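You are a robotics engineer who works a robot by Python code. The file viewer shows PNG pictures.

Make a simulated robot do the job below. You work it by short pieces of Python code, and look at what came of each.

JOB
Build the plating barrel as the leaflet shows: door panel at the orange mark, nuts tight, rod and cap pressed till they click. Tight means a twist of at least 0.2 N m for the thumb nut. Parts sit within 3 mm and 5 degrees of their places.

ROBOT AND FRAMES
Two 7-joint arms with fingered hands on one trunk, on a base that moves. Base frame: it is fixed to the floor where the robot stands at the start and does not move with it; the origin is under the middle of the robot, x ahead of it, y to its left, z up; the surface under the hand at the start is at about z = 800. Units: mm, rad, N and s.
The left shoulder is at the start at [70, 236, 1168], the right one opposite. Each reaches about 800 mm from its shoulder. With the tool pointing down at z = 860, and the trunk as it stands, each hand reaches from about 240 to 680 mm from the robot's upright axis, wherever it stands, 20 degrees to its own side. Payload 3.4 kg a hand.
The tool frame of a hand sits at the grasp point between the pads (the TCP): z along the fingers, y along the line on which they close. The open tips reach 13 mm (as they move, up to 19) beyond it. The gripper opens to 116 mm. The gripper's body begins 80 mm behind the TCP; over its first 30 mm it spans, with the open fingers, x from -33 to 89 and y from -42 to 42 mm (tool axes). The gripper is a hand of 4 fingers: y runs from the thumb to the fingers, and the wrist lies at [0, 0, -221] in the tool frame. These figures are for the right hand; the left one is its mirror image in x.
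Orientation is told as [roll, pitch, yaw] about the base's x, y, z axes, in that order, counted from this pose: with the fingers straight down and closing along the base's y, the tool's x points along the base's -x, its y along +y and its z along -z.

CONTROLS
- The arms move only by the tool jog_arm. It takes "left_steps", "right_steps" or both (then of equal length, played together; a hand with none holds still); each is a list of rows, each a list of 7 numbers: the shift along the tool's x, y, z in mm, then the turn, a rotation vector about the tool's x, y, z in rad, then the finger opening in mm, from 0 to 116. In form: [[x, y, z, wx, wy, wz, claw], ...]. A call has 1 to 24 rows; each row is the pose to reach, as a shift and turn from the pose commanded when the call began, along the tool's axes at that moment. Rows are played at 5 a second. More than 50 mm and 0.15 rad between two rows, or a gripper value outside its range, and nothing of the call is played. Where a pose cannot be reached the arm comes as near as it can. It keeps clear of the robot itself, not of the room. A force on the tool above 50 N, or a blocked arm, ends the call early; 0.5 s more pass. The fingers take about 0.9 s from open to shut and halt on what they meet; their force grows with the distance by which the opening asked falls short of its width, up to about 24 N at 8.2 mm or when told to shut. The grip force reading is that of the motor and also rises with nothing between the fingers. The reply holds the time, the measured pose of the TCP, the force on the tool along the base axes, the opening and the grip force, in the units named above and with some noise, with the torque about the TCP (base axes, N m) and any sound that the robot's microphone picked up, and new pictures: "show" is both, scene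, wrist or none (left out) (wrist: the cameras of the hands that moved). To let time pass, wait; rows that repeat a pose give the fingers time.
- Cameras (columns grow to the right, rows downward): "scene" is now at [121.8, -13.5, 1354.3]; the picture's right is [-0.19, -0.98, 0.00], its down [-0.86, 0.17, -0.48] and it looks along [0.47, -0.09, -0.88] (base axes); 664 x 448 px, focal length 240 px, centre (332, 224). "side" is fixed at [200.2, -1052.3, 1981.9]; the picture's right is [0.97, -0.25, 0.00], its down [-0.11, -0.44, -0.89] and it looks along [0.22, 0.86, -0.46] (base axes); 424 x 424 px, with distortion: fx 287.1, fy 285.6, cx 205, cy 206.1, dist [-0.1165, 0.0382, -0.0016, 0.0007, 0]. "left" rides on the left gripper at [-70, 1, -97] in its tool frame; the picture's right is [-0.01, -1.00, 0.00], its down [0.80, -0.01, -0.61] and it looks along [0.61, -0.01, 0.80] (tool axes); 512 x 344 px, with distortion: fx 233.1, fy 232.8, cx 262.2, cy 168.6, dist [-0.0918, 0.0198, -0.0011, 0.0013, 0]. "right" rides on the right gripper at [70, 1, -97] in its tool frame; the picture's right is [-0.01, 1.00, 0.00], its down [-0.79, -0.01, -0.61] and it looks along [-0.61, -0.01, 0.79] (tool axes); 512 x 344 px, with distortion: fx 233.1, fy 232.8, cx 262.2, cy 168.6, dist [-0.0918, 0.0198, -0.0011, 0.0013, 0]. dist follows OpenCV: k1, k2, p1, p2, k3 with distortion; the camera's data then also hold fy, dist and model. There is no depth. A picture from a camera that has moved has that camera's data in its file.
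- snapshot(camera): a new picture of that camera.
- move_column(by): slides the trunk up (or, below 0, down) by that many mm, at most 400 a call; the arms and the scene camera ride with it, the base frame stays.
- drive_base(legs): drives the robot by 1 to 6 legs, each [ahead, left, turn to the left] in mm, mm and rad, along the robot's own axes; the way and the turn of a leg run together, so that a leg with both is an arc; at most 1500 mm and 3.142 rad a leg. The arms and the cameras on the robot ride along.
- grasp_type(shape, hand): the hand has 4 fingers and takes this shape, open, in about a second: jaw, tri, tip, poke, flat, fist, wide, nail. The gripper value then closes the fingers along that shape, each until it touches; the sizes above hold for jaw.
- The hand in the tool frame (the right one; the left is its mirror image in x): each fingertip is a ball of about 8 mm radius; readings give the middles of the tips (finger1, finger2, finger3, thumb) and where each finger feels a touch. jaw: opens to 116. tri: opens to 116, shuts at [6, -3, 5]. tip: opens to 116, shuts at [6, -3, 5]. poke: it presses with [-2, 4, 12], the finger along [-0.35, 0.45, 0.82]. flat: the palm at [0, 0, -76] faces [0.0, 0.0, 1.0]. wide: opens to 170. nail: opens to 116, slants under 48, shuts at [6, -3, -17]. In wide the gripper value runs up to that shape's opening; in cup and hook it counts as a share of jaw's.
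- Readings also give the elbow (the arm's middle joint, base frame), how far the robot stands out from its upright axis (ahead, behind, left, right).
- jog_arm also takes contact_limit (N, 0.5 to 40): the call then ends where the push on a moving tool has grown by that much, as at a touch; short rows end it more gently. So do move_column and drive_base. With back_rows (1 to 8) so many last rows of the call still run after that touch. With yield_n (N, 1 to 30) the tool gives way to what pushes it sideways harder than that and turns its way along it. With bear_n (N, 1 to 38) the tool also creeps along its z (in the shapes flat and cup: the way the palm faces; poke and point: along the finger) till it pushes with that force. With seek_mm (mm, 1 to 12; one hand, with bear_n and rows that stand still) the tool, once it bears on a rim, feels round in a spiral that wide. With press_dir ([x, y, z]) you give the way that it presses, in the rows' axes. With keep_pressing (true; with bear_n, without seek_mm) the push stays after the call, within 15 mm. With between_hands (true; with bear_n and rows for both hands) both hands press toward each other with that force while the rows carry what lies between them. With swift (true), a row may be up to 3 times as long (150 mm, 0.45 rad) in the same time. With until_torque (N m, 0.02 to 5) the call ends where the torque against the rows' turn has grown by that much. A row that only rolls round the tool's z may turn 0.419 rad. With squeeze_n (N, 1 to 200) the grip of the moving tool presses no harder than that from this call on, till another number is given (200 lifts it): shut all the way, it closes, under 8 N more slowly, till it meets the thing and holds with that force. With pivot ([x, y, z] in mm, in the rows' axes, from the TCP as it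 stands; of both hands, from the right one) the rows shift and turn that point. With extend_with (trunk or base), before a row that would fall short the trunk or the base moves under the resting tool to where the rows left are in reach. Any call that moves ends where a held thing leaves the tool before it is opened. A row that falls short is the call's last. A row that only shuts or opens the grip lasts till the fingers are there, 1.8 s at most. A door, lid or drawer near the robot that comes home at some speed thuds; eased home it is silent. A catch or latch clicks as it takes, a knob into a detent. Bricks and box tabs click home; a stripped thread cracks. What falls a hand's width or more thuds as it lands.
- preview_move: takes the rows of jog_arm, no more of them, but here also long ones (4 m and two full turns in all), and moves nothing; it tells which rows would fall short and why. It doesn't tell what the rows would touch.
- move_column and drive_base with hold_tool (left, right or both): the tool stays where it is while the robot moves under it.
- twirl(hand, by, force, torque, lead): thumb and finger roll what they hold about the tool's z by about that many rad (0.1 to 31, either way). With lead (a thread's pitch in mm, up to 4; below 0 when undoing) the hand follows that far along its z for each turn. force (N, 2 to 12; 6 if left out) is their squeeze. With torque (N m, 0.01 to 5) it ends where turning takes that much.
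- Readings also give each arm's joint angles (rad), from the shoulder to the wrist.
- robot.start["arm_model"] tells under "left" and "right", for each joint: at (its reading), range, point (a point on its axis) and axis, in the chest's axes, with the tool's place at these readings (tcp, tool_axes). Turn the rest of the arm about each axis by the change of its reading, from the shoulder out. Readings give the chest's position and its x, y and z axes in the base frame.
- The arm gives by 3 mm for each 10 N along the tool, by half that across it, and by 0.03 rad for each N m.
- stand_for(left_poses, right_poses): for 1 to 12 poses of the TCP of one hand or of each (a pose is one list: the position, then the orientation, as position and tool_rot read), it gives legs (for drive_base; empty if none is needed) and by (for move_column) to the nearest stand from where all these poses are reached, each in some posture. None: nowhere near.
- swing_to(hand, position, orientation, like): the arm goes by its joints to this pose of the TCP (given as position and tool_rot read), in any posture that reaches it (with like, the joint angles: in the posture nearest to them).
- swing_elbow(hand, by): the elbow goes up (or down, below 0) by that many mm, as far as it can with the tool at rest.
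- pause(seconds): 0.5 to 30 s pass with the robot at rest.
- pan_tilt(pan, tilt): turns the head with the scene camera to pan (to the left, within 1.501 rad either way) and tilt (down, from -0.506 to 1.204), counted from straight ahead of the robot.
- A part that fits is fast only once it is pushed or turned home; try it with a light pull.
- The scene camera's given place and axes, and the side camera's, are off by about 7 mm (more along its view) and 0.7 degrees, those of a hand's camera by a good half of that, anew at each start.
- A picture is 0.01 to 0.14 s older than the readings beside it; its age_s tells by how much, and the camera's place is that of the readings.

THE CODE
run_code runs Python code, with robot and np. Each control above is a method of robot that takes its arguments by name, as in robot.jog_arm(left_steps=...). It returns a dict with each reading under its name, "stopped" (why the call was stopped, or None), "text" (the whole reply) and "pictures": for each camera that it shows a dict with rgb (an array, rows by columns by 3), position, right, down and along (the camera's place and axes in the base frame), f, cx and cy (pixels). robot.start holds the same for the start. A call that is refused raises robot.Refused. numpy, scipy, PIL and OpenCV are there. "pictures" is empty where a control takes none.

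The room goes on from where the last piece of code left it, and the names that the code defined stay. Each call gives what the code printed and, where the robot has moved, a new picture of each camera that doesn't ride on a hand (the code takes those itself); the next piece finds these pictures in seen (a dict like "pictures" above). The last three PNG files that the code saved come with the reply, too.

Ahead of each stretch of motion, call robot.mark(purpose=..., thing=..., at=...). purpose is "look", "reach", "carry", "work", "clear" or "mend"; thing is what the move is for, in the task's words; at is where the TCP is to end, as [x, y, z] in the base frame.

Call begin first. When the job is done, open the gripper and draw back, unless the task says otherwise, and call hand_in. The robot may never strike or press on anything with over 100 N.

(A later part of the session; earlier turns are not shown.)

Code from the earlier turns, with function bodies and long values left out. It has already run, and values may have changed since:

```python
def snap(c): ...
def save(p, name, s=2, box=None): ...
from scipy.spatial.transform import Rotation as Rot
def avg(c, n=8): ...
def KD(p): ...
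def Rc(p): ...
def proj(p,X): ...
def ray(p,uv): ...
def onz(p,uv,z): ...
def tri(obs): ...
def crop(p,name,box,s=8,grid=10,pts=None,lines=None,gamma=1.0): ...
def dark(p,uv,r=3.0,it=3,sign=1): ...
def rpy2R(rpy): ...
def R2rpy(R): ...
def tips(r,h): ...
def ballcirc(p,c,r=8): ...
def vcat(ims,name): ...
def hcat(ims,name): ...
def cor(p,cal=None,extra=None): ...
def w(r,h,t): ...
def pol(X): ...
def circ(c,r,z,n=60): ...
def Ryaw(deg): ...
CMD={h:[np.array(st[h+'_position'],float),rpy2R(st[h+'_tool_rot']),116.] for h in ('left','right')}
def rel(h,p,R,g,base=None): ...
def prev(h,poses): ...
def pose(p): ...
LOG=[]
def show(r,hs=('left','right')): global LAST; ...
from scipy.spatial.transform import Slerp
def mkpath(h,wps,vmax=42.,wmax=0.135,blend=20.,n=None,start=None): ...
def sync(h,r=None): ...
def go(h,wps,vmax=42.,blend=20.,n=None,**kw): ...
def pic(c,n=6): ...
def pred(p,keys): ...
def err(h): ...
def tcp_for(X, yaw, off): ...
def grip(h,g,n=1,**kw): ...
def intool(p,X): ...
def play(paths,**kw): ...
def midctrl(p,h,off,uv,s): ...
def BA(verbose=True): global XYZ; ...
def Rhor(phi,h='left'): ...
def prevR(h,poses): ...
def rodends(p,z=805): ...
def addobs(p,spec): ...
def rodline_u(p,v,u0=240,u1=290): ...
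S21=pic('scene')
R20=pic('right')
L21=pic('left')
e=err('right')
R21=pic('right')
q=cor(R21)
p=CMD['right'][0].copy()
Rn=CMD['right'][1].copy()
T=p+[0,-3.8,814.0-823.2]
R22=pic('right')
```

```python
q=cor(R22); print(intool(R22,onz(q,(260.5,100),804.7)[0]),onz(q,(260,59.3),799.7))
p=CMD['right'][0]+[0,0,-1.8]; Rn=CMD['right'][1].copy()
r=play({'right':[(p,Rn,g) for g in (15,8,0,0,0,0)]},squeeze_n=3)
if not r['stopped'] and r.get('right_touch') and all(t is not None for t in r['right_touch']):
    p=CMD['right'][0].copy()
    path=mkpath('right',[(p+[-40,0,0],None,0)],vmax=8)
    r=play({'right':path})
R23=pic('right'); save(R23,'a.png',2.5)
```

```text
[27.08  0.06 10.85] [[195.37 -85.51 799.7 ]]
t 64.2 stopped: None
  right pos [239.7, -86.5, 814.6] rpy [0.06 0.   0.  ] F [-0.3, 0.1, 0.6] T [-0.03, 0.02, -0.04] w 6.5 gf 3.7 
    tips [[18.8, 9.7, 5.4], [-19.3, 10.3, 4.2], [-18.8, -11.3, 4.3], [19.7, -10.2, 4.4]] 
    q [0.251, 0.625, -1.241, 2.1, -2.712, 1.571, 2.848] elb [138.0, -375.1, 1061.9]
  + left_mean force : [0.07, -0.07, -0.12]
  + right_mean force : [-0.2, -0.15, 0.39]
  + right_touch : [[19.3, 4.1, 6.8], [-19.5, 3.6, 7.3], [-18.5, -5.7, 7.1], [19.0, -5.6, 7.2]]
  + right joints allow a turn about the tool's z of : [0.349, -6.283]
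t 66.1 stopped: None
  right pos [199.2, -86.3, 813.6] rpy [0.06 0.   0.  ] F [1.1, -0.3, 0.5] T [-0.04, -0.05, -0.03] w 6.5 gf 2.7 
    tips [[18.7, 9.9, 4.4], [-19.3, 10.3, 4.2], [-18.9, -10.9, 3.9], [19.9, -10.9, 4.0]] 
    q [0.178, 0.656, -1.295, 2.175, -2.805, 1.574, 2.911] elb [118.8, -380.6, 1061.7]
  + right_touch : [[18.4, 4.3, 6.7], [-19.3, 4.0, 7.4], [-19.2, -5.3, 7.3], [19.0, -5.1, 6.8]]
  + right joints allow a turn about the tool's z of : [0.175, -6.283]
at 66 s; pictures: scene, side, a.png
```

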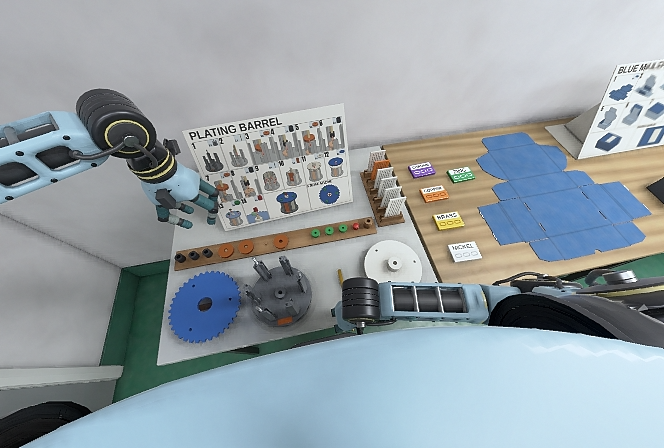

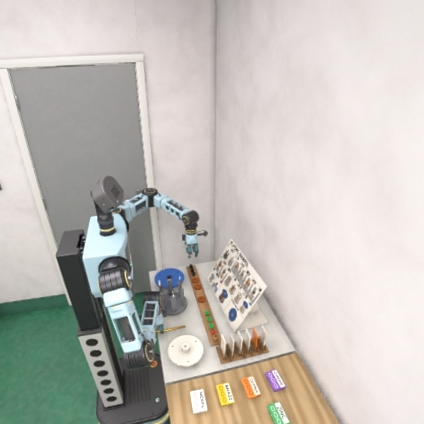

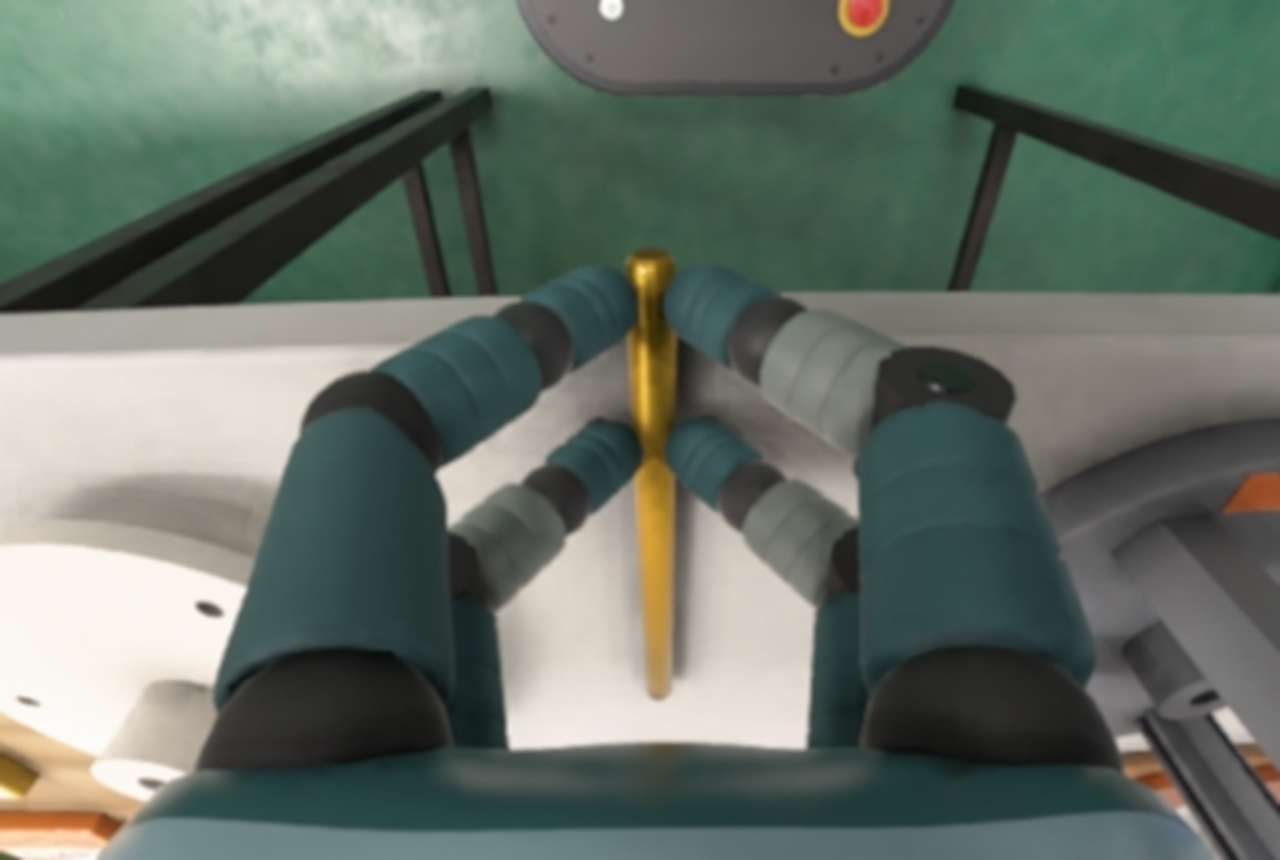

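```python
p=CMD['right'][0].copy(); Rn=CMD['right'][1].copy()
r=play({'right':mkpath('right',[(p+[-31.5,0,0.3],None,0)],vmax=8)})
R24=pic('right'); q=cor(R24); print(intool(R24,onz(q,(260.5,102),804.7)[0]))
if not r['stopped']:
    p=CMD['right'][0].copy(); dz=808.9-r['right_position'][2]; print(dz)
    r=play({'right':[(p,Rn,6),(p,Rn,11),(p,Rn,13),(p+[0,0,dz*.4],Rn,14),(p+[0,0,dz*.85],Rn,14),(p+[0,0,dz],Rn,14)]},contact_limit=4)
R25=pic('right'); a=crop(R24,'a.png',(200,80,320,300),4);b=crop(R25,'a.png',(200,80,320,300),4); hcat([a,b],'a.png')
```

```text
t 67.6 stopped: None
  right pos [167.3, -85.8, 812.7] rpy [0.17 0.   0.  ] F [0.5, -1.2, -0.6] T [-0.03, 0.01, 0.02] w 6.5 gf 3.3 
    tips [[18.7, 9.9, 4.4], [-19.3, 10.3, 4.2], [-18.9, -10.9, 3.9], [19.9, -10.9, 4.0]] 
    q [0.169, 0.682, -1.391, 2.222, -2.866, 1.567, 2.995] elb [114.3, -388.2, 1065.1]
  + right_touch : [[19.5, 4.9, 6.3], [-18.5, 3.6, 6.4], [-19.3, -4.5, 6.8], [19.0, -5.0, 7.7]]
  + right joints allow a turn about the tool's z of : [0.0, -6.283]
[25.93  0.08  8.  ]
-3.800000000000068
t 69.2 stopped: None
  right pos [167.6, -86.1, 811.0] rpy [0.06 0.   0.  ] F [0.4, 0.6, 0.8] T [0.01, -0.02, 0.0] w 14.6 gf 0.1 
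    tips [[19.7, 15.0, 4.5], [-20.0, 15.4, 4.7], [-18.8, -14.1, 4.4], [19.3, -15.1, 4.4]] 
    q [0.168, 0.681, -1.391, 2.21, -2.866, 1.559, 2.993] elb [113.6, -385.6, 1066.5]
  + right joints allow a turn about the tool's z of : [0.0, -6.283]
at 69 s; pictures: scene, side, a.png
```

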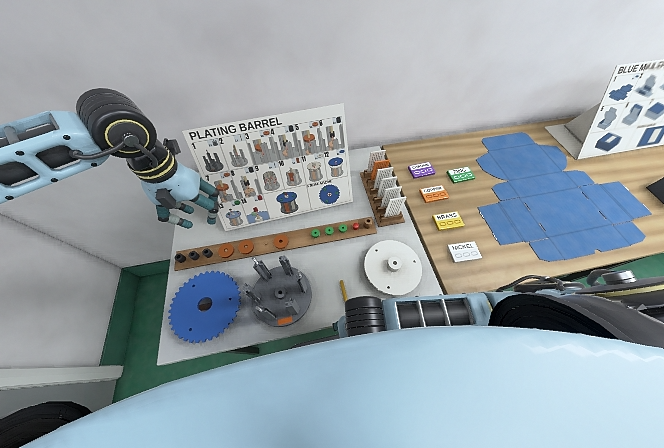

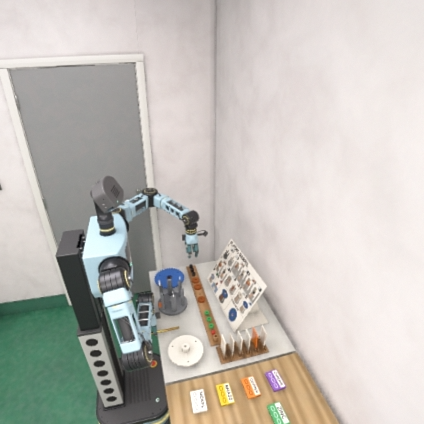

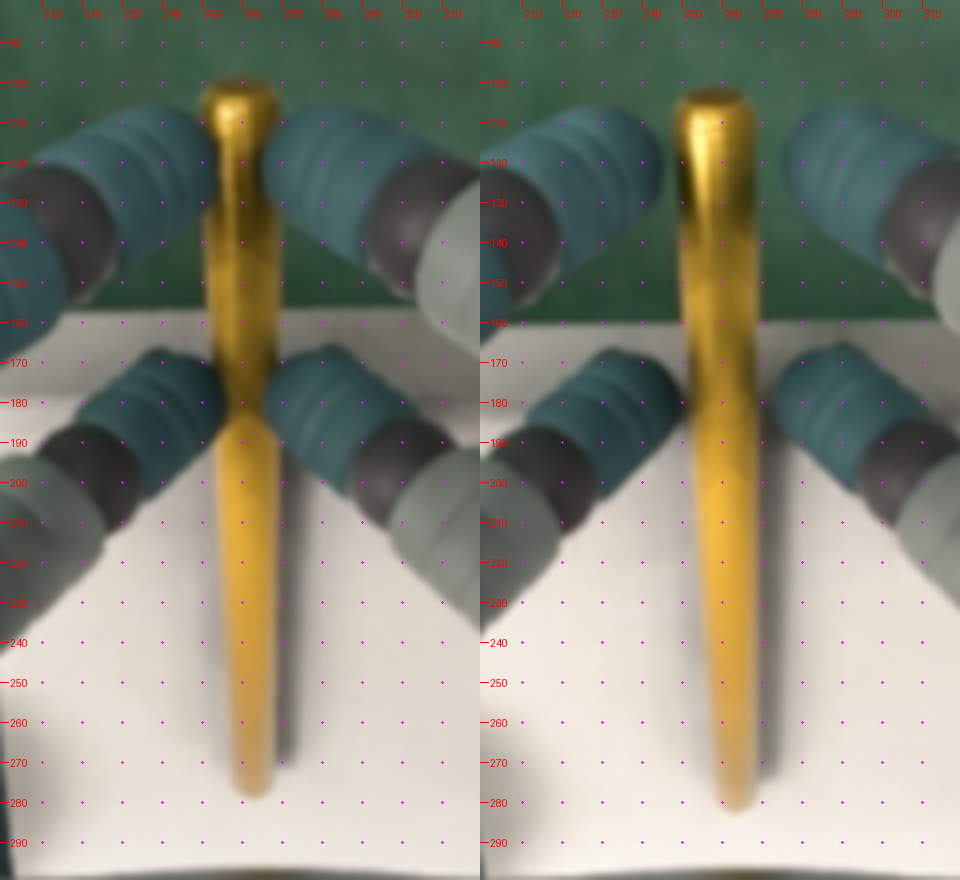

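```python
p=CMD['right'][0].copy()
r=play({'right':[(p+[0,0,-1.5],Rn,14),(p+[0,0,-2.6],Rn,14),(p+[0,0,-2.6],Rn,14)]})
R25=pic('right'); crop(R25,'a.png',(200,80,320,300),4)
q=cor(R25)
for v in (145,225): 
    u,wd=rodline_u(R25,v,243,280); print(v,u,wd)
```

```text
t 70.0 stopped: None
  right pos [168.4, -86.3, 807.6] rpy [0.06 0.11 0.  ] F [0.2, 0.4, -0.5] T [0.01, -0.01, 0.01] w 15.1 gf 0.1 
    tips [[19.7, 15.0, 4.5], [-20.0, 15.4, 4.7], [-19.0, -15.2, 4.0], [19.3, -15.1, 4.4]] 
    q [0.168, 0.675, -1.391, 2.201, -2.868, 1.553, 2.991] elb [114.4, -384.5, 1062.7]
  + right joints allow a turn about the tool's z of : [0.0, -6.283]
145 258.8122845502977 21.273333333333333
225 261.4168352893565 16.473333333333333
at 70 s; pictures: scene, side, a.png
```

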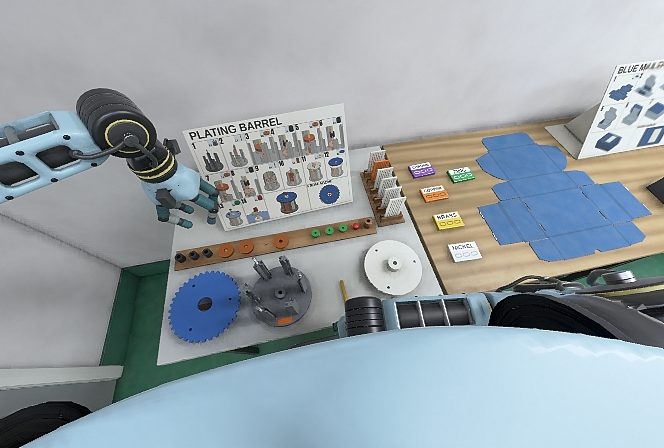

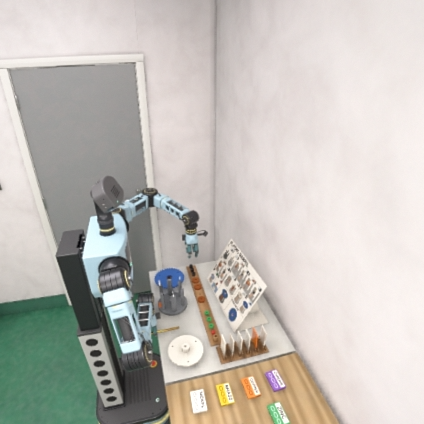

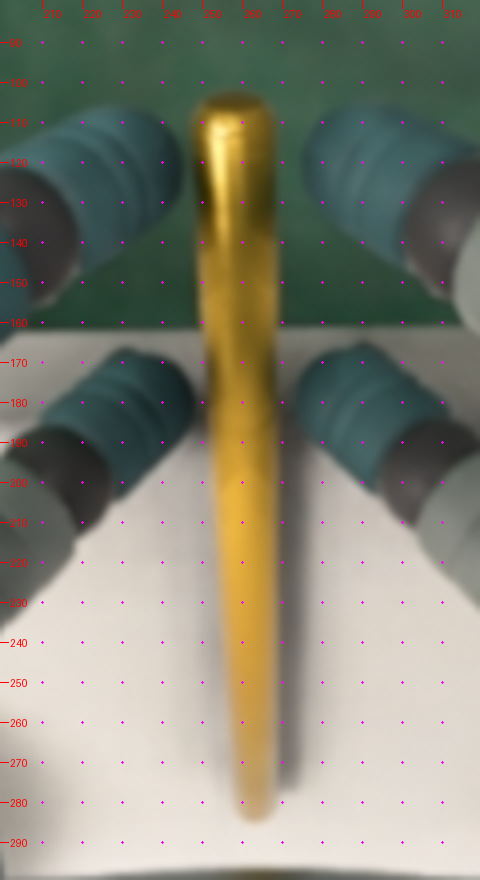

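```python
p=CMD['right'][0].copy()
r=play({'right':[(p,Rn,g) for g in (10,6,0,0,0,0)]},squeeze_n=16)
R26=pic('right'); crop(R26,'a.png',(200,80,320,300),4)
```

```text
t 71.5 stopped: None
  right pos [168.3, -86.8, 807.3] rpy [0.06 0.   0.  ] F [0.1, 0.6, -0.4] T [0.02, 0.03, 0.0] w 12.3 gf 15.6 
    tips [[19.2, 8.8, 2.3], [-18.4, 10.1, 3.2], [-19.5, -10.8, 3.6], [18.5, -10.9, 3.4]] 
    q [0.166, 0.679, -1.393, 2.201, -2.868, 1.552, 2.991] elb [111.9, -388.3, 1062.8]
  + left_mean force : [-0.02, 0.05, 0.07]
  + right_mean force : [0.35, -0.04, 0.03]
  + right_touch : [[19.7, 4.8, 2.8], [-19.7, 3.4, 2.6], [-18.8, -5.0, 3.0], [19.1, -5.8, 3.1]]
  + right joints allow a turn about the tool's z of : [0.0, -6.283]
at 72 s; pictures: scene, side, a.png
```

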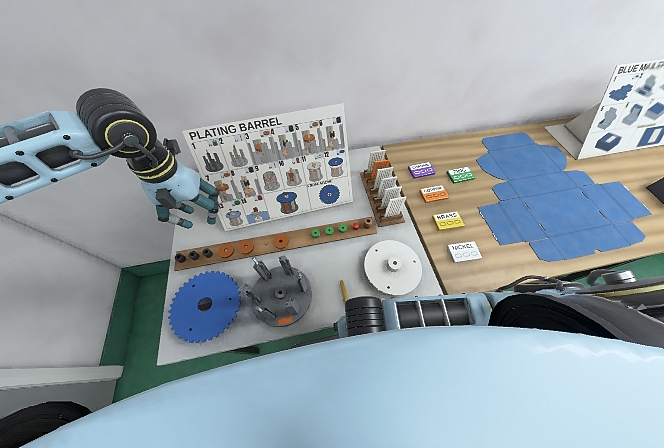

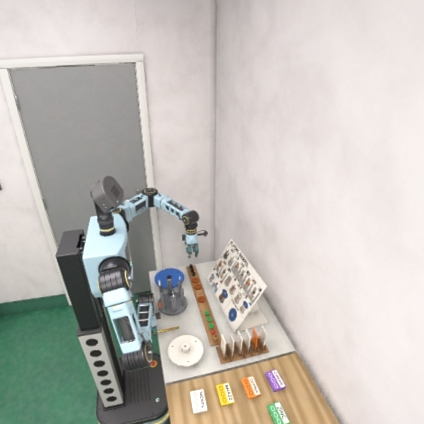

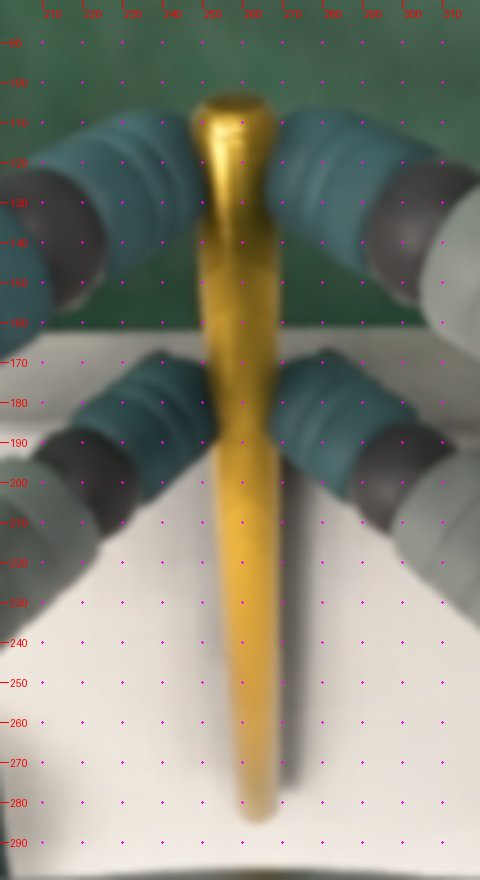

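```python
robot.mark(purpose='carry',thing='rod',at=[299.5,77.5,966])
p=CMD['right'][0].copy()
r=play({'right':mkpath('right',[(p+[0,0,16],None,0),(p+[30,0,24],None,0),(p+[75,0,30],3,0)],vmax=12,blend=6)})
R27=pic('right'); a=crop(R26,'a.png',(200,80,320,300),4);b=crop(R27,'a.png',(200,80,320,300),4); hcat([a,b],'a.png')
Rins=Rhor(90,'right')
def Rmid(R1,R2,t): return Slerp([0,1],Rot.from_matrix([R1,R2]))(t).as_matrix()
R3_=Ryaw(8)
wp=[((280,-95,905),R3_,0),((310,-105,985),Rmid(R3_,Rins,.4),0),((335,-85,1060),Rmid(R3_,Rins,.8),0),((345,-10,1098),Rins,0),((299.5,77.5,1098),Rins,0),((299.5,77.5,995),Rins,0)]
path=mkpath('right',wp,vmax=26,wmax=0.1,blend=25); print(len(path))
print(prevR('right',[(a,b) for a,b,c in wp]+[((299.5,77.5,960),Rins)]))
for a,b,c in path[::2]: print(a,a+b@np.array([-139,0,3]))
```

```text
t 74.1 stopped: None
  right pos [242.0, -85.1, 839.1] rpy [-0.11 -0.11  2.69] F [-0.4, 0.6, -1.5] T [0.02, 0.07, -0.02] w 12.4 gf 16.2 
    tips [[19.2, 8.8, 2.3], [-18.4, 10.1, 3.2], [-19.5, -10.8, 3.6], [18.5, -10.9, 3.4]] 
    q [0.326, 0.642, -1.271, 2.166, -2.653, 1.625, 2.85] elb [155.4, -376.7, 1072.1]
  + right_touch : [[19.2, 4.2, 3.4], [-18.9, 4.0, 3.0], [-19.1, -5.7, 3.4], [18.3, -6.2, 3.3]]
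  + right joints allow a turn about the tool's z of : [0.349, -6.283]
35
every row is in reach
right fingertips at the last pose, as now bent (base frame): [[308.0, 82.0, 980.0], [309.0, 82.0, 942.0], [288.0, 82.0, 942.0], [288.0, 82.0, 980.0]]
[245.49 -87.91 841.48] [384.25 -79.82 838.48]
[264.72 -91.86 876.88] [402.98 -77.49 873.88]
[282.53 -95.86 911.86] [420.66 -82.63 903.16]
[289.52 -98.17 930.39] [426.33 -99.81 905.69]
[ 296.41 -100.47  948.77] [ 428.24 -114.85  906.99]
[ 303.3  -102.77  967.14] [ 426.67 -127.26  907.9 ]
[ 310.07 -104.3   985.39] [ 421.85 -135.88  908.99]
[ 315.9  -100.28 1002.71] [ 413.43 -135.62  910.14]
[ 321.65  -95.68 1019.94] [ 402.81 -131.34  912.84]
[ 327.39  -91.09 1037.17] [ 390.74 -123.58  917.75]
[ 333.12  -86.2  1054.4 ] [ 377.92 -112.18  925.37]
[ 338.1   -61.75 1071.78] [364.35 -78.12 936.23]
[ 342.65  -27.28 1089.21] [351.09 -31.33 950.49]
[ 333.01   12.99 1097.97] [333.01  15.99 958.97]
[ 309.18   58.88 1097.75] [309.18  61.88 958.75]
[ 299.51   77.48 1066.71] [299.51  80.48 927.71]
[ 299.5    77.5  1015.95] [299.5   80.5  876.95]
[299.5  77.5 995. ] [299.5  80.5 856. ]
at 74 s; pictures: scene, side, a.png
```

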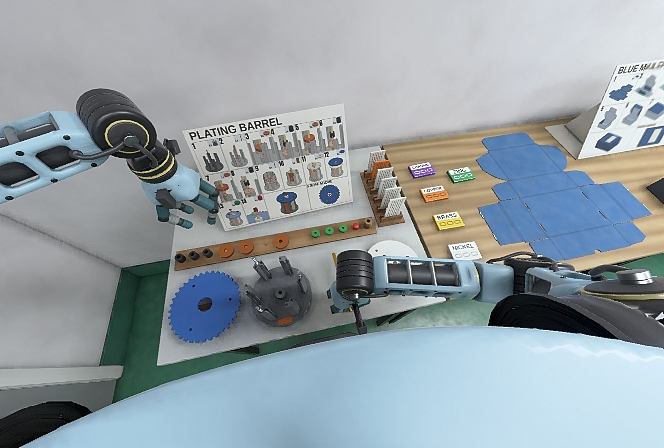

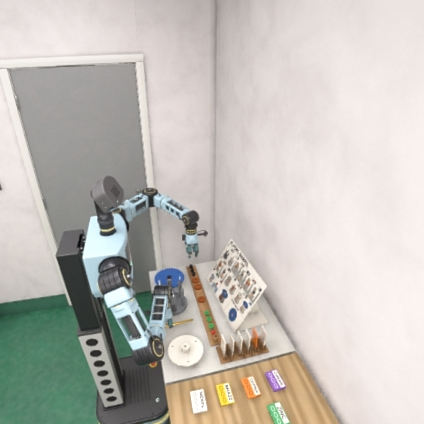

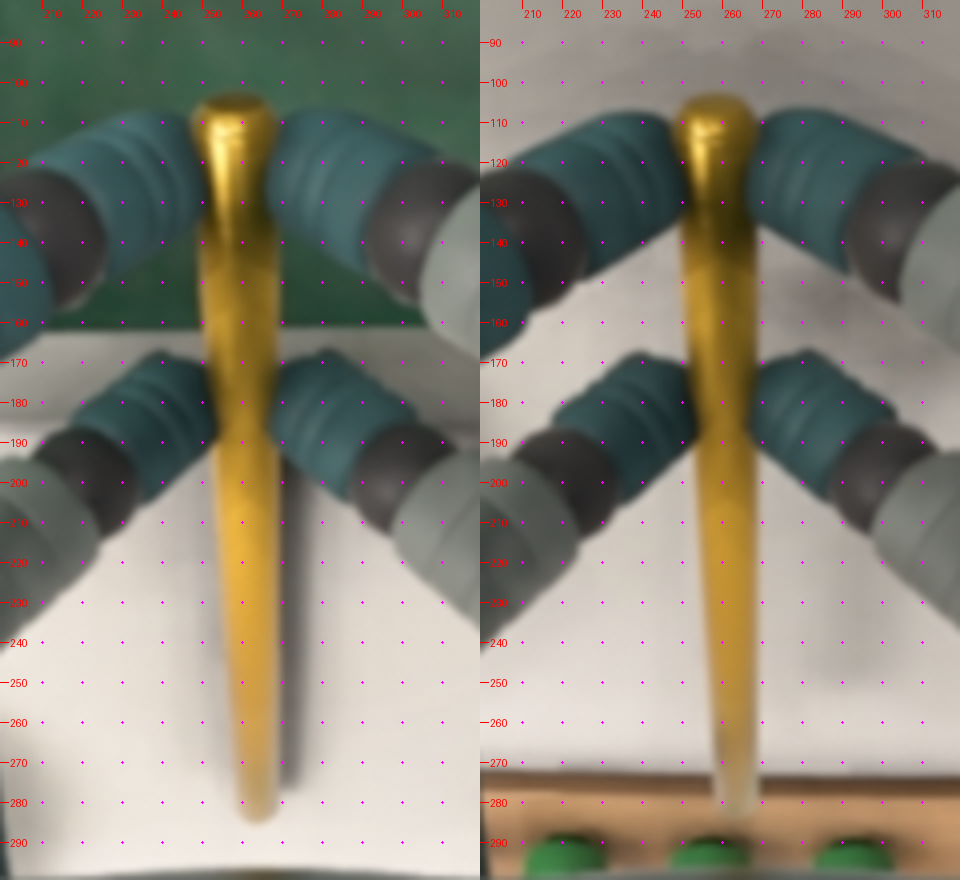

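```python
t=robot.preview_move(right_steps=[rel('right',*x) for x in path[:24]])['text']; print(t)
if t.startswith('every'):
    r=play({'right':path}); print(err('right'),np.degrees(Rot.from_matrix(rpy2R(r['right_tool_rot'])@CMD['right'][1].T).as_rotvec()))
    R28=pic('right'); S28=pic('scene'); L28=pic('left')
    save(R28,'a.png',2.5); crop(S28,'b.png',(230,230,370,340),8,pts=list(pred(S28,XYZ).values())); save(L28,'c.png',2.5)
```

```text
every row is in reach
right fingertips at the last pose, as now bent (base frame): [[346.0, -37.0, 1101.0], [352.0, -41.0, 1064.0], [331.0, -43.0, 1061.0], [326.0, -40.0, 1099.0]]
t 82.2 stopped: None
  right pos [298.6, 80.9, 997.4] rpy [133.04  89.78  43.14] F [-0.4, -0.8, -1.4] T [0.0, -0.02, 0.03] w 12.4 gf 16.1 
    tips [[19.2, 8.8, 2.3], [-18.4, 10.1, 3.2], [-19.5, -10.2, 2.9], [18.5, -10.9, 3.4]] 
    q [0.412, 0.74, -1.288, 1.902, -0.464, 0.476, 2.59] elb [167.7, -401.6, 1090.6]
  + right_touch : [[17.6, 4.1, 3.0], [-18.4, 5.4, 2.5], [-18.7, -5.7, 3.3], [18.8, -6.3, 2.8]]
  + right joints allow a turn about the tool's z of : [1.571, -6.109]
[-0.9  3.4  2.4] [ 0.15 -0.16  0.1 ]
at 82 s; pictures: scene, side, a.png, b.png, c.png
```

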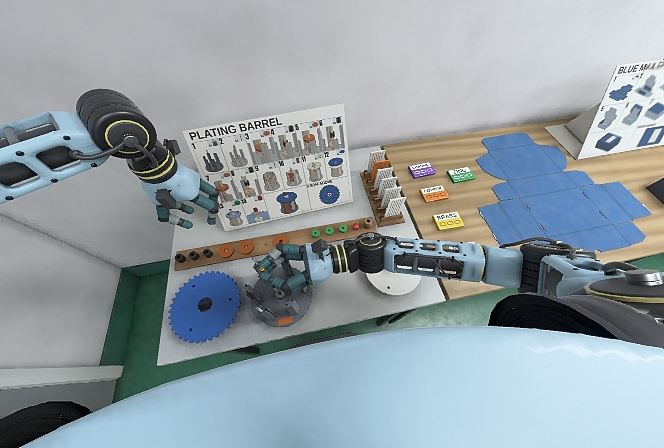

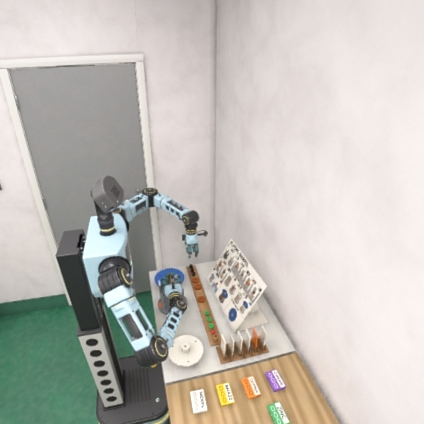

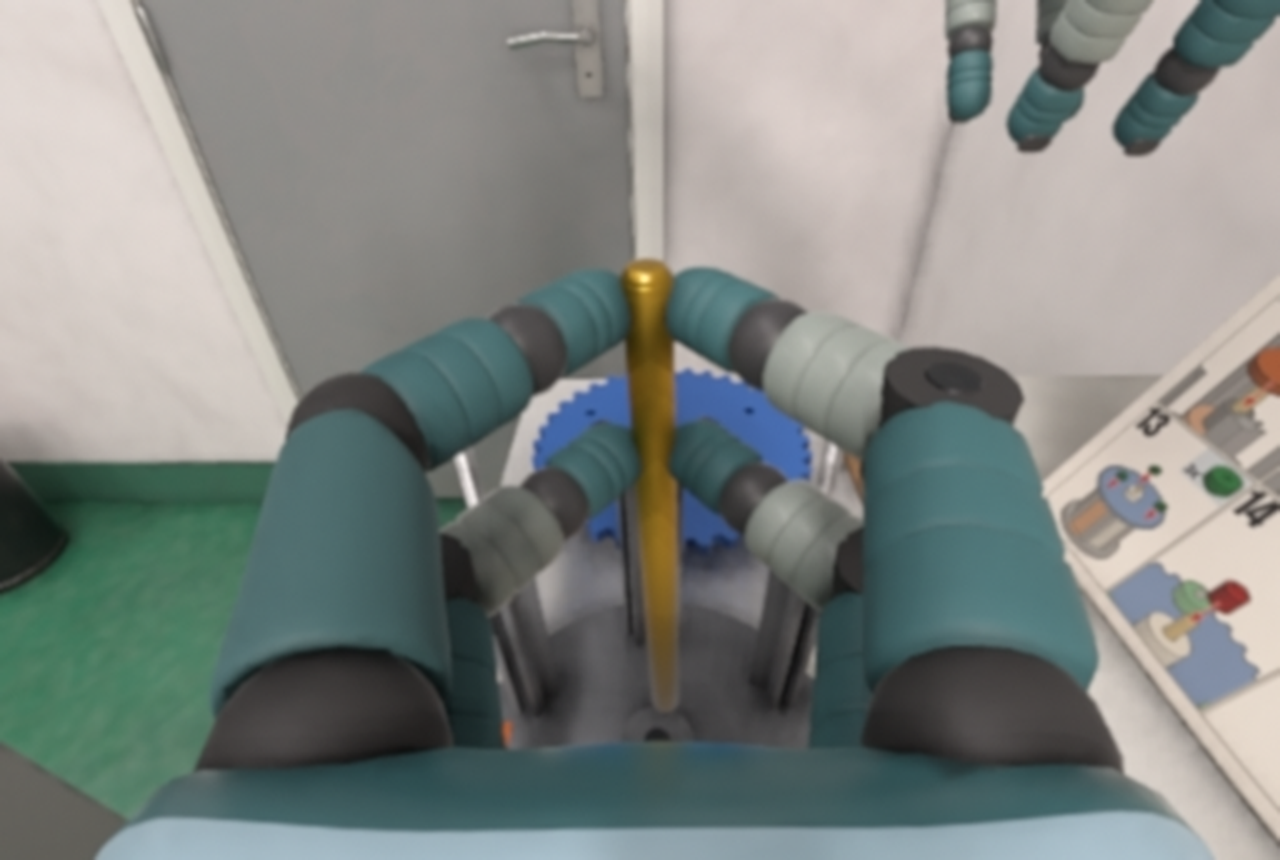

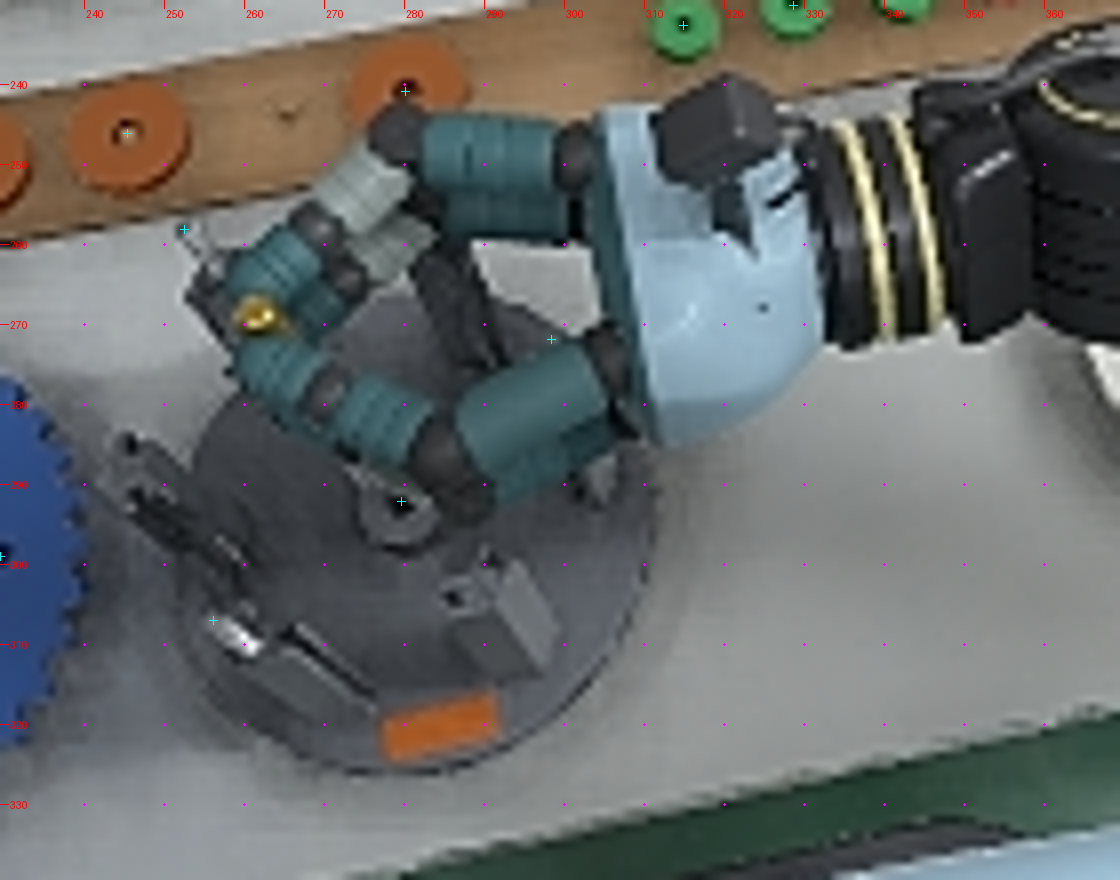

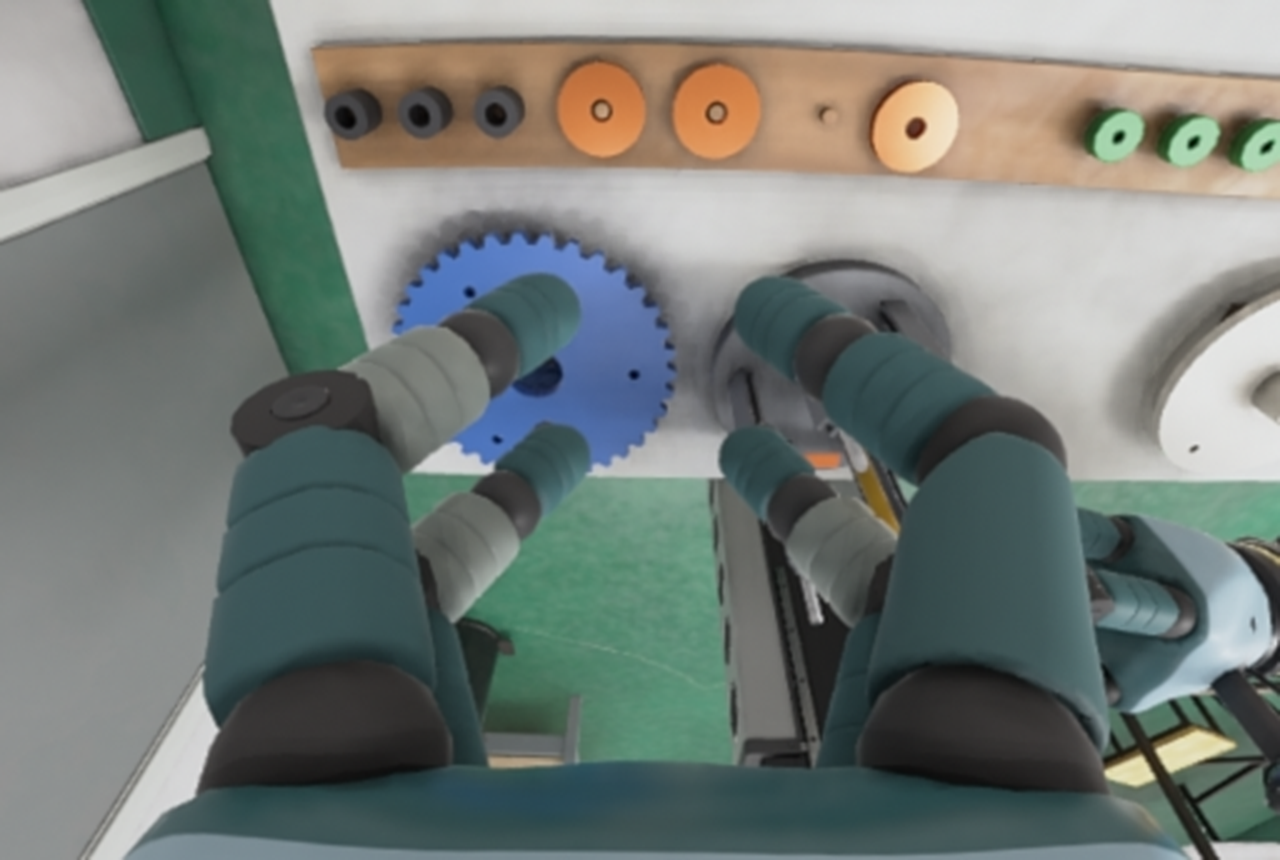

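```python
a=crop(R26,'a.png',(245,260,285,305),16,grid=5);b=crop(R28,'a.png',(245,260,285,305),16,grid=5,gamma=0.6); hcat([a,b],'a.png')
q=cor(R28)
h=dark(R28,(263,294.3),5,5); print(h,onz(q,h,835.5),proj(q,XYZ['hub']))
```

```text
(np.float64(262.45), np.float64(293.46)) [[298.04  83.12 835.5 ]] [[264.02 295.64]]
at 82 s; pictures: a.png
```

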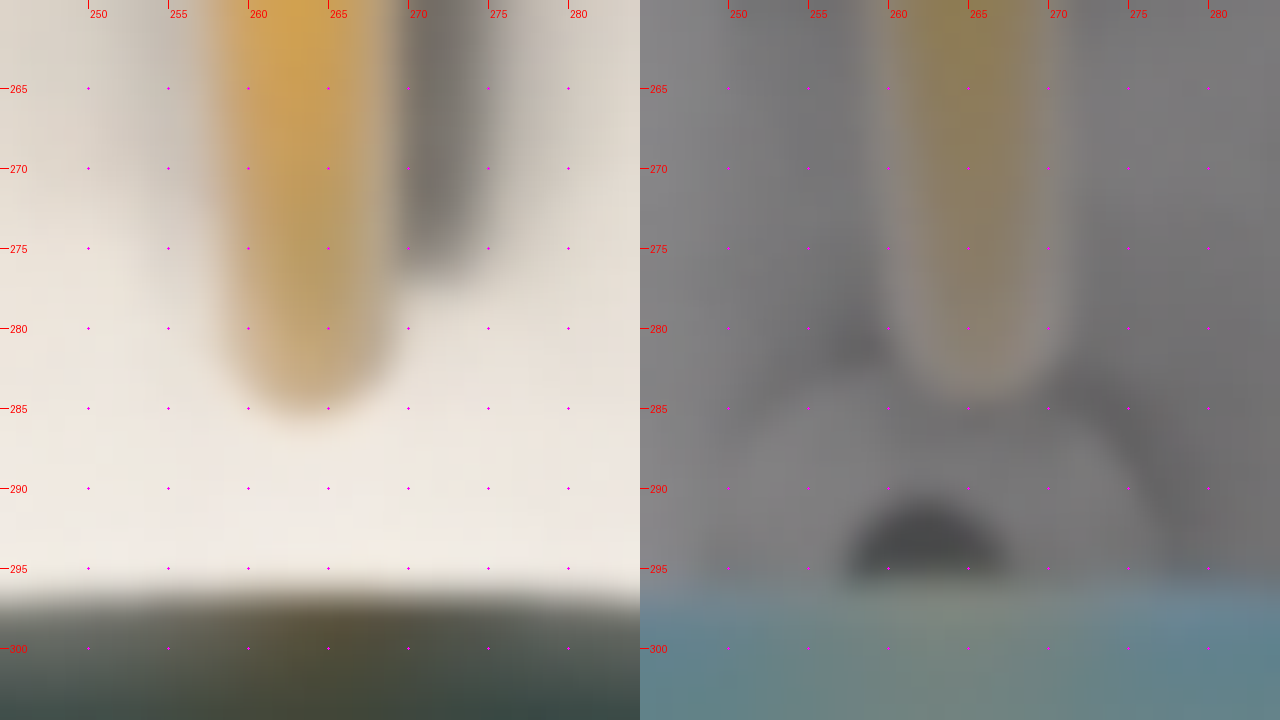

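```python
q26=cor(R26); v0=proj(q26,w(R26['st'],'right',(-139.5,0,2.7)))[0]; print(v0)
zb=R28['st']['right_position'][2]-139.5
E=onz(q,(265.5,v0[1]-0.9),zb)[0]; H=onz(q,(262.5,295.2),835.5)[0]; print(E,H,H-E,intool(R28,E))
```

```text
[261.14 281.43]
[301.03  84.93 857.9 ] [298.07  81.43 835.5 ] [ -2.97  -3.5  -22.4 ] [-139.52    2.06    3.66]
at 82 s; pictures: none, as the robot has not moved
```

```python
p=CMD['right'][0].copy(); Rn=CMD['right'][1]@Rot.from_rotvec([0,0,np.radians(1.0)]).as_matrix()
r=go('right',[(p+[-0.5,-3.5,-8],Rn,0),(p+[-0.5,-3.5,-14],Rn,0)],vmax=8,blend=0)
R29=pic('right'); q=cor(R29)
crop(R29,'a.png',(245,260,285,305),16,grid=5,gamma=0.6,lines=[proj(q,circ(H,5,835.5)),proj(q,circ(H,15,835.5))])
E=onz(q,(265.5,v0[1]-0.9),r['right_position'][2]-139.5)[0]; print(E,H-E)
```

```text
t 83.3 stopped: None
  right pos [297.8, 76.5, 982.6] rpy [-105.65   89.04  164.32] F [0.4, 0.8, 0.0] T [0.02, 0.02, 0.01] w 11.3 gf 16.1 
    tips [[19.2, 8.8, 2.3], [-18.4, 10.1, 3.2], [-19.5, -10.2, 2.9], [18.5, -10.9, 3.4]] 
    q [0.386, 0.73, -1.278, 1.857, -0.449, 0.513, 2.567] elb [159.7, -397.1, 1085.0]
  + right_touch : [[18.1, 4.2, 3.0], [-18.7, 4.5, 2.5], [-17.2, -4.7, 2.2], [18.7, -5.6, 3.4]]
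  + right joints allow a turn about the tool's z of : [1.571, -6.109]
  cmd [299.  74. 981.] [ -90.   89. -180.] err [-1.2  2.5  1.6] [ 0.26 -0.07 -0.02]
[299.45  81.43 843.1 ] [-1.38 -0.   -7.6 ]
at 83 s; pictures: scene, side, a.png
```

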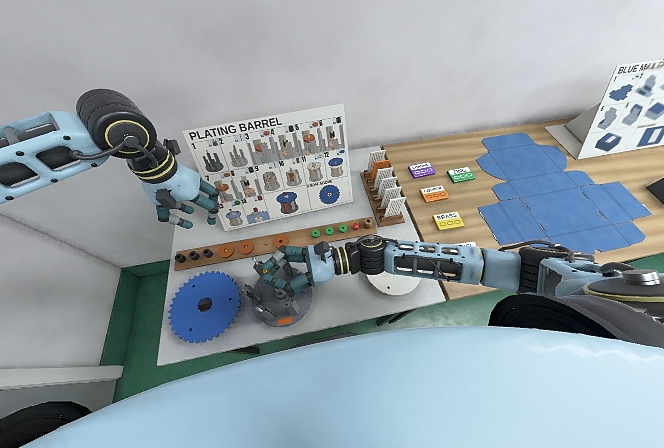

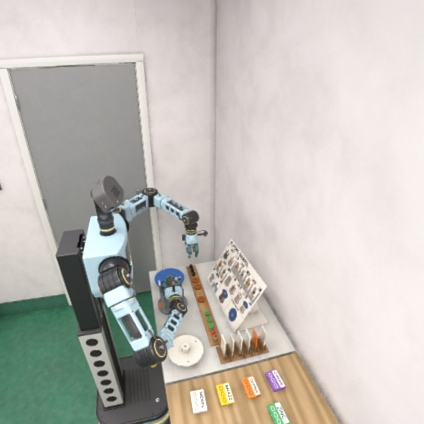

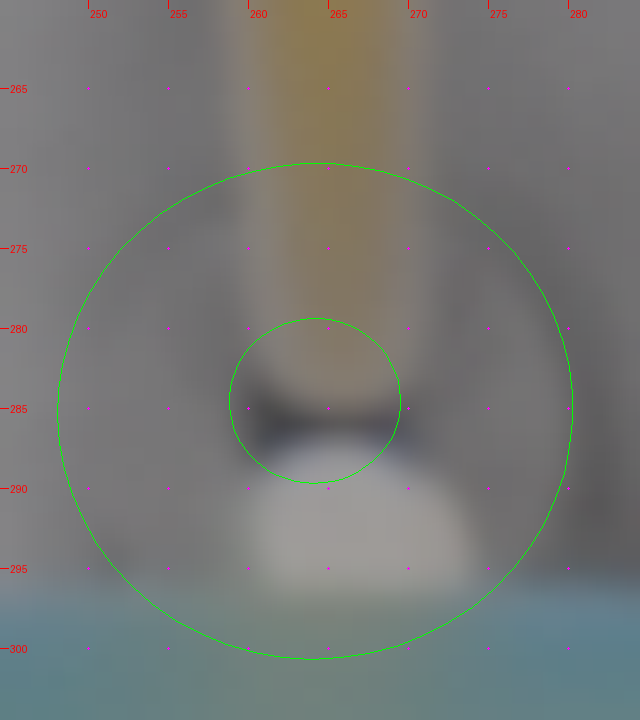

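```python
p=CMD['right'][0].copy(); Rn=CMD['right'][1].copy()
r=play({'right':[(p+[-0.6,0,-z],Rn,0) for z in (3,6,8.5,11,13.5,16,17.5)]},contact_limit=2.5)
R30=pic('right'); S30=pic('scene')
save(R30,'a.png',2.5); crop(S30,'b.png',(230,230,370,340),8)
```

```text
t 85.3 stopped: None
  right pos [297.4, 75.8, 965.0] rpy [-104.74   89.15  165.18] F [0.3, 0.1, -1.2] T [0.0, -0.04, 0.03] w 11.4 gf 16.1 
    tips [[19.2, 8.8, 2.3], [-18.4, 10.1, 3.2], [-19.5, -10.2, 2.9], [18.5, -10.9, 3.4]] 
    q [0.358, 0.702, -1.271, 1.794, -0.442, 0.55, 2.522] elb [157.8, -391.7, 1078.8]
  + right_touch : [[17.3, 3.7, 3.0], [-17.9, 4.7, 2.8], [-18.2, -4.6, 2.8], [18.7, -5.8, 2.8]]
  + right joints allow a turn about the tool's z of : [1.571, -5.934]
at 85 s; pictures: scene, side, a.png, b.png
```

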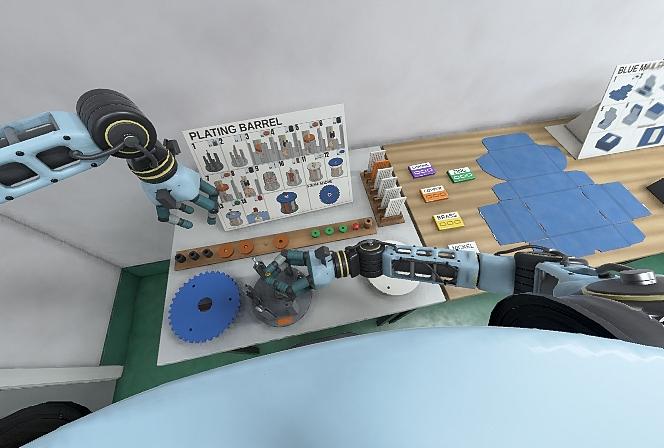

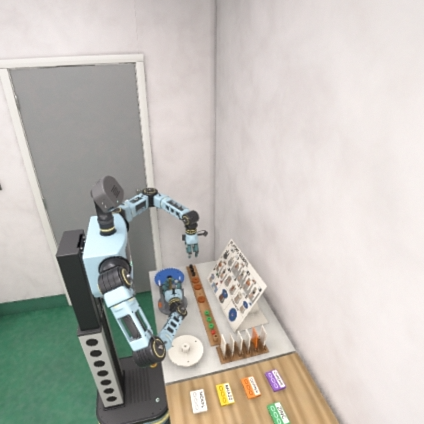

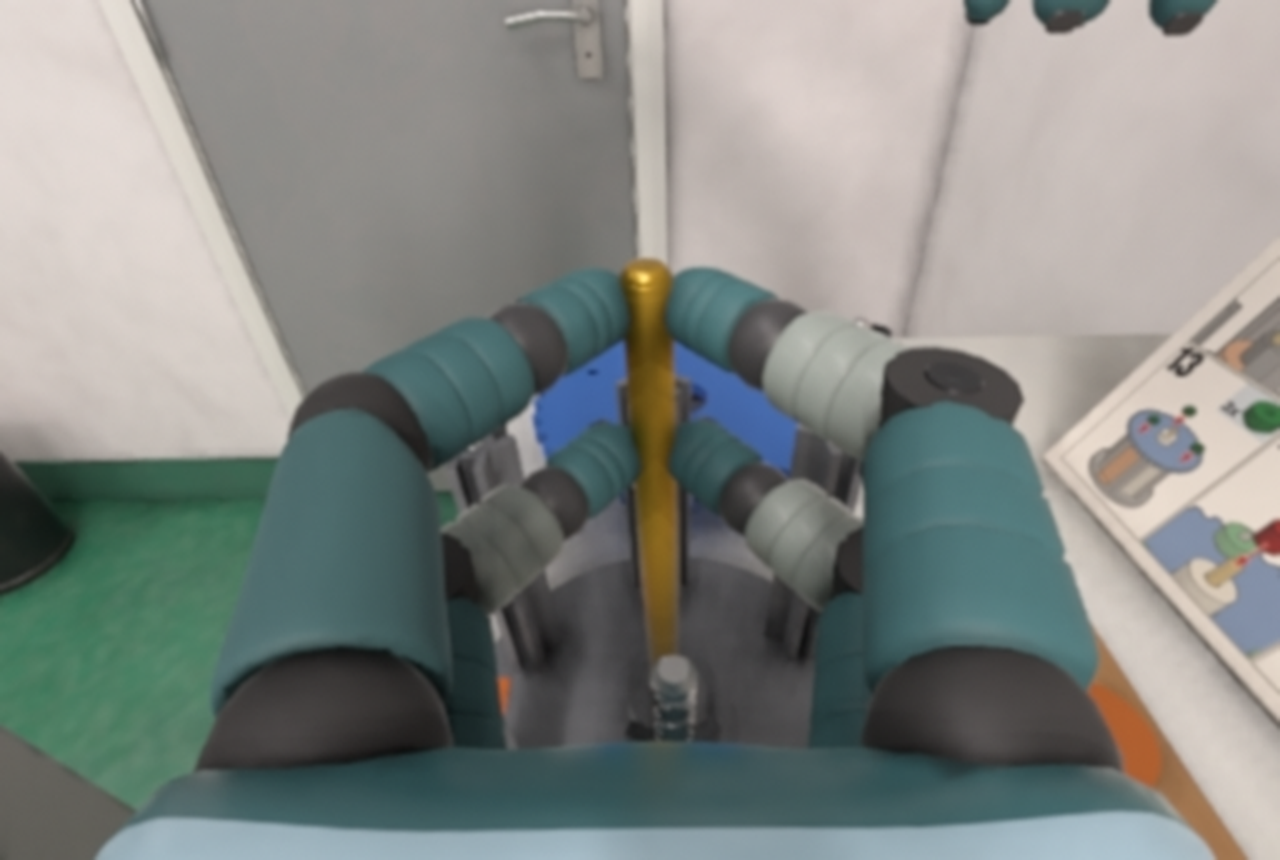

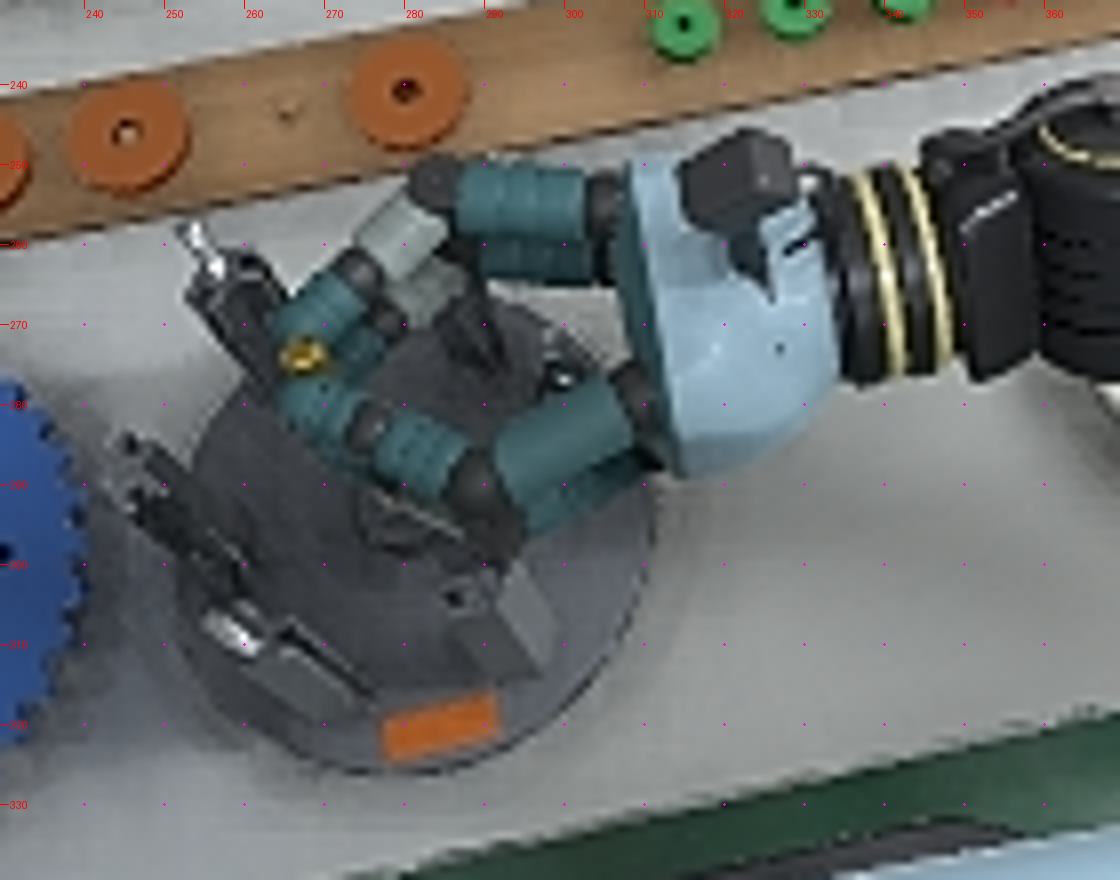

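```python
p=CMD['right'][0].copy(); Rn=CMD['right'][1].copy()
r=play({'right':[(p+[0,0,-z],Rn,0) for z in (2,4,6,6,6)]},contact_limit=2.5)
```

```text
t 86.5 stopped: None
  right pos [298.7, 73.6, 958.7] rpy [-108.4    89.15  161.52] F [-0.2, 0.4, -0.3] T [0.02, -0.07, 0.02] w 11.6 gf 16.2 
    tips [[19.2, 8.8, 2.3], [-18.4, 10.1, 3.2], [-19.5, -10.2, 2.9], [18.5, -10.9, 3.4]] 
    q [0.347, 0.693, -1.267, 1.768, -0.436, 0.567, 2.505] elb [155.5, -389.9, 1078.4]
  + left_mean force : [-0.3, -0.25, -0.13]
  + right_mean force : [0.15, 0.33, -0.65]
  + right_touch : [[17.1, 4.0, 3.2], [-19.5, 5.0, 3.0], [-17.9, -5.4, 2.8], [18.4, -6.0, 2.9]]
  + right joints allow a turn about the tool's z of : [1.571, -5.934]
at 87 s; pictures: scene, side
```

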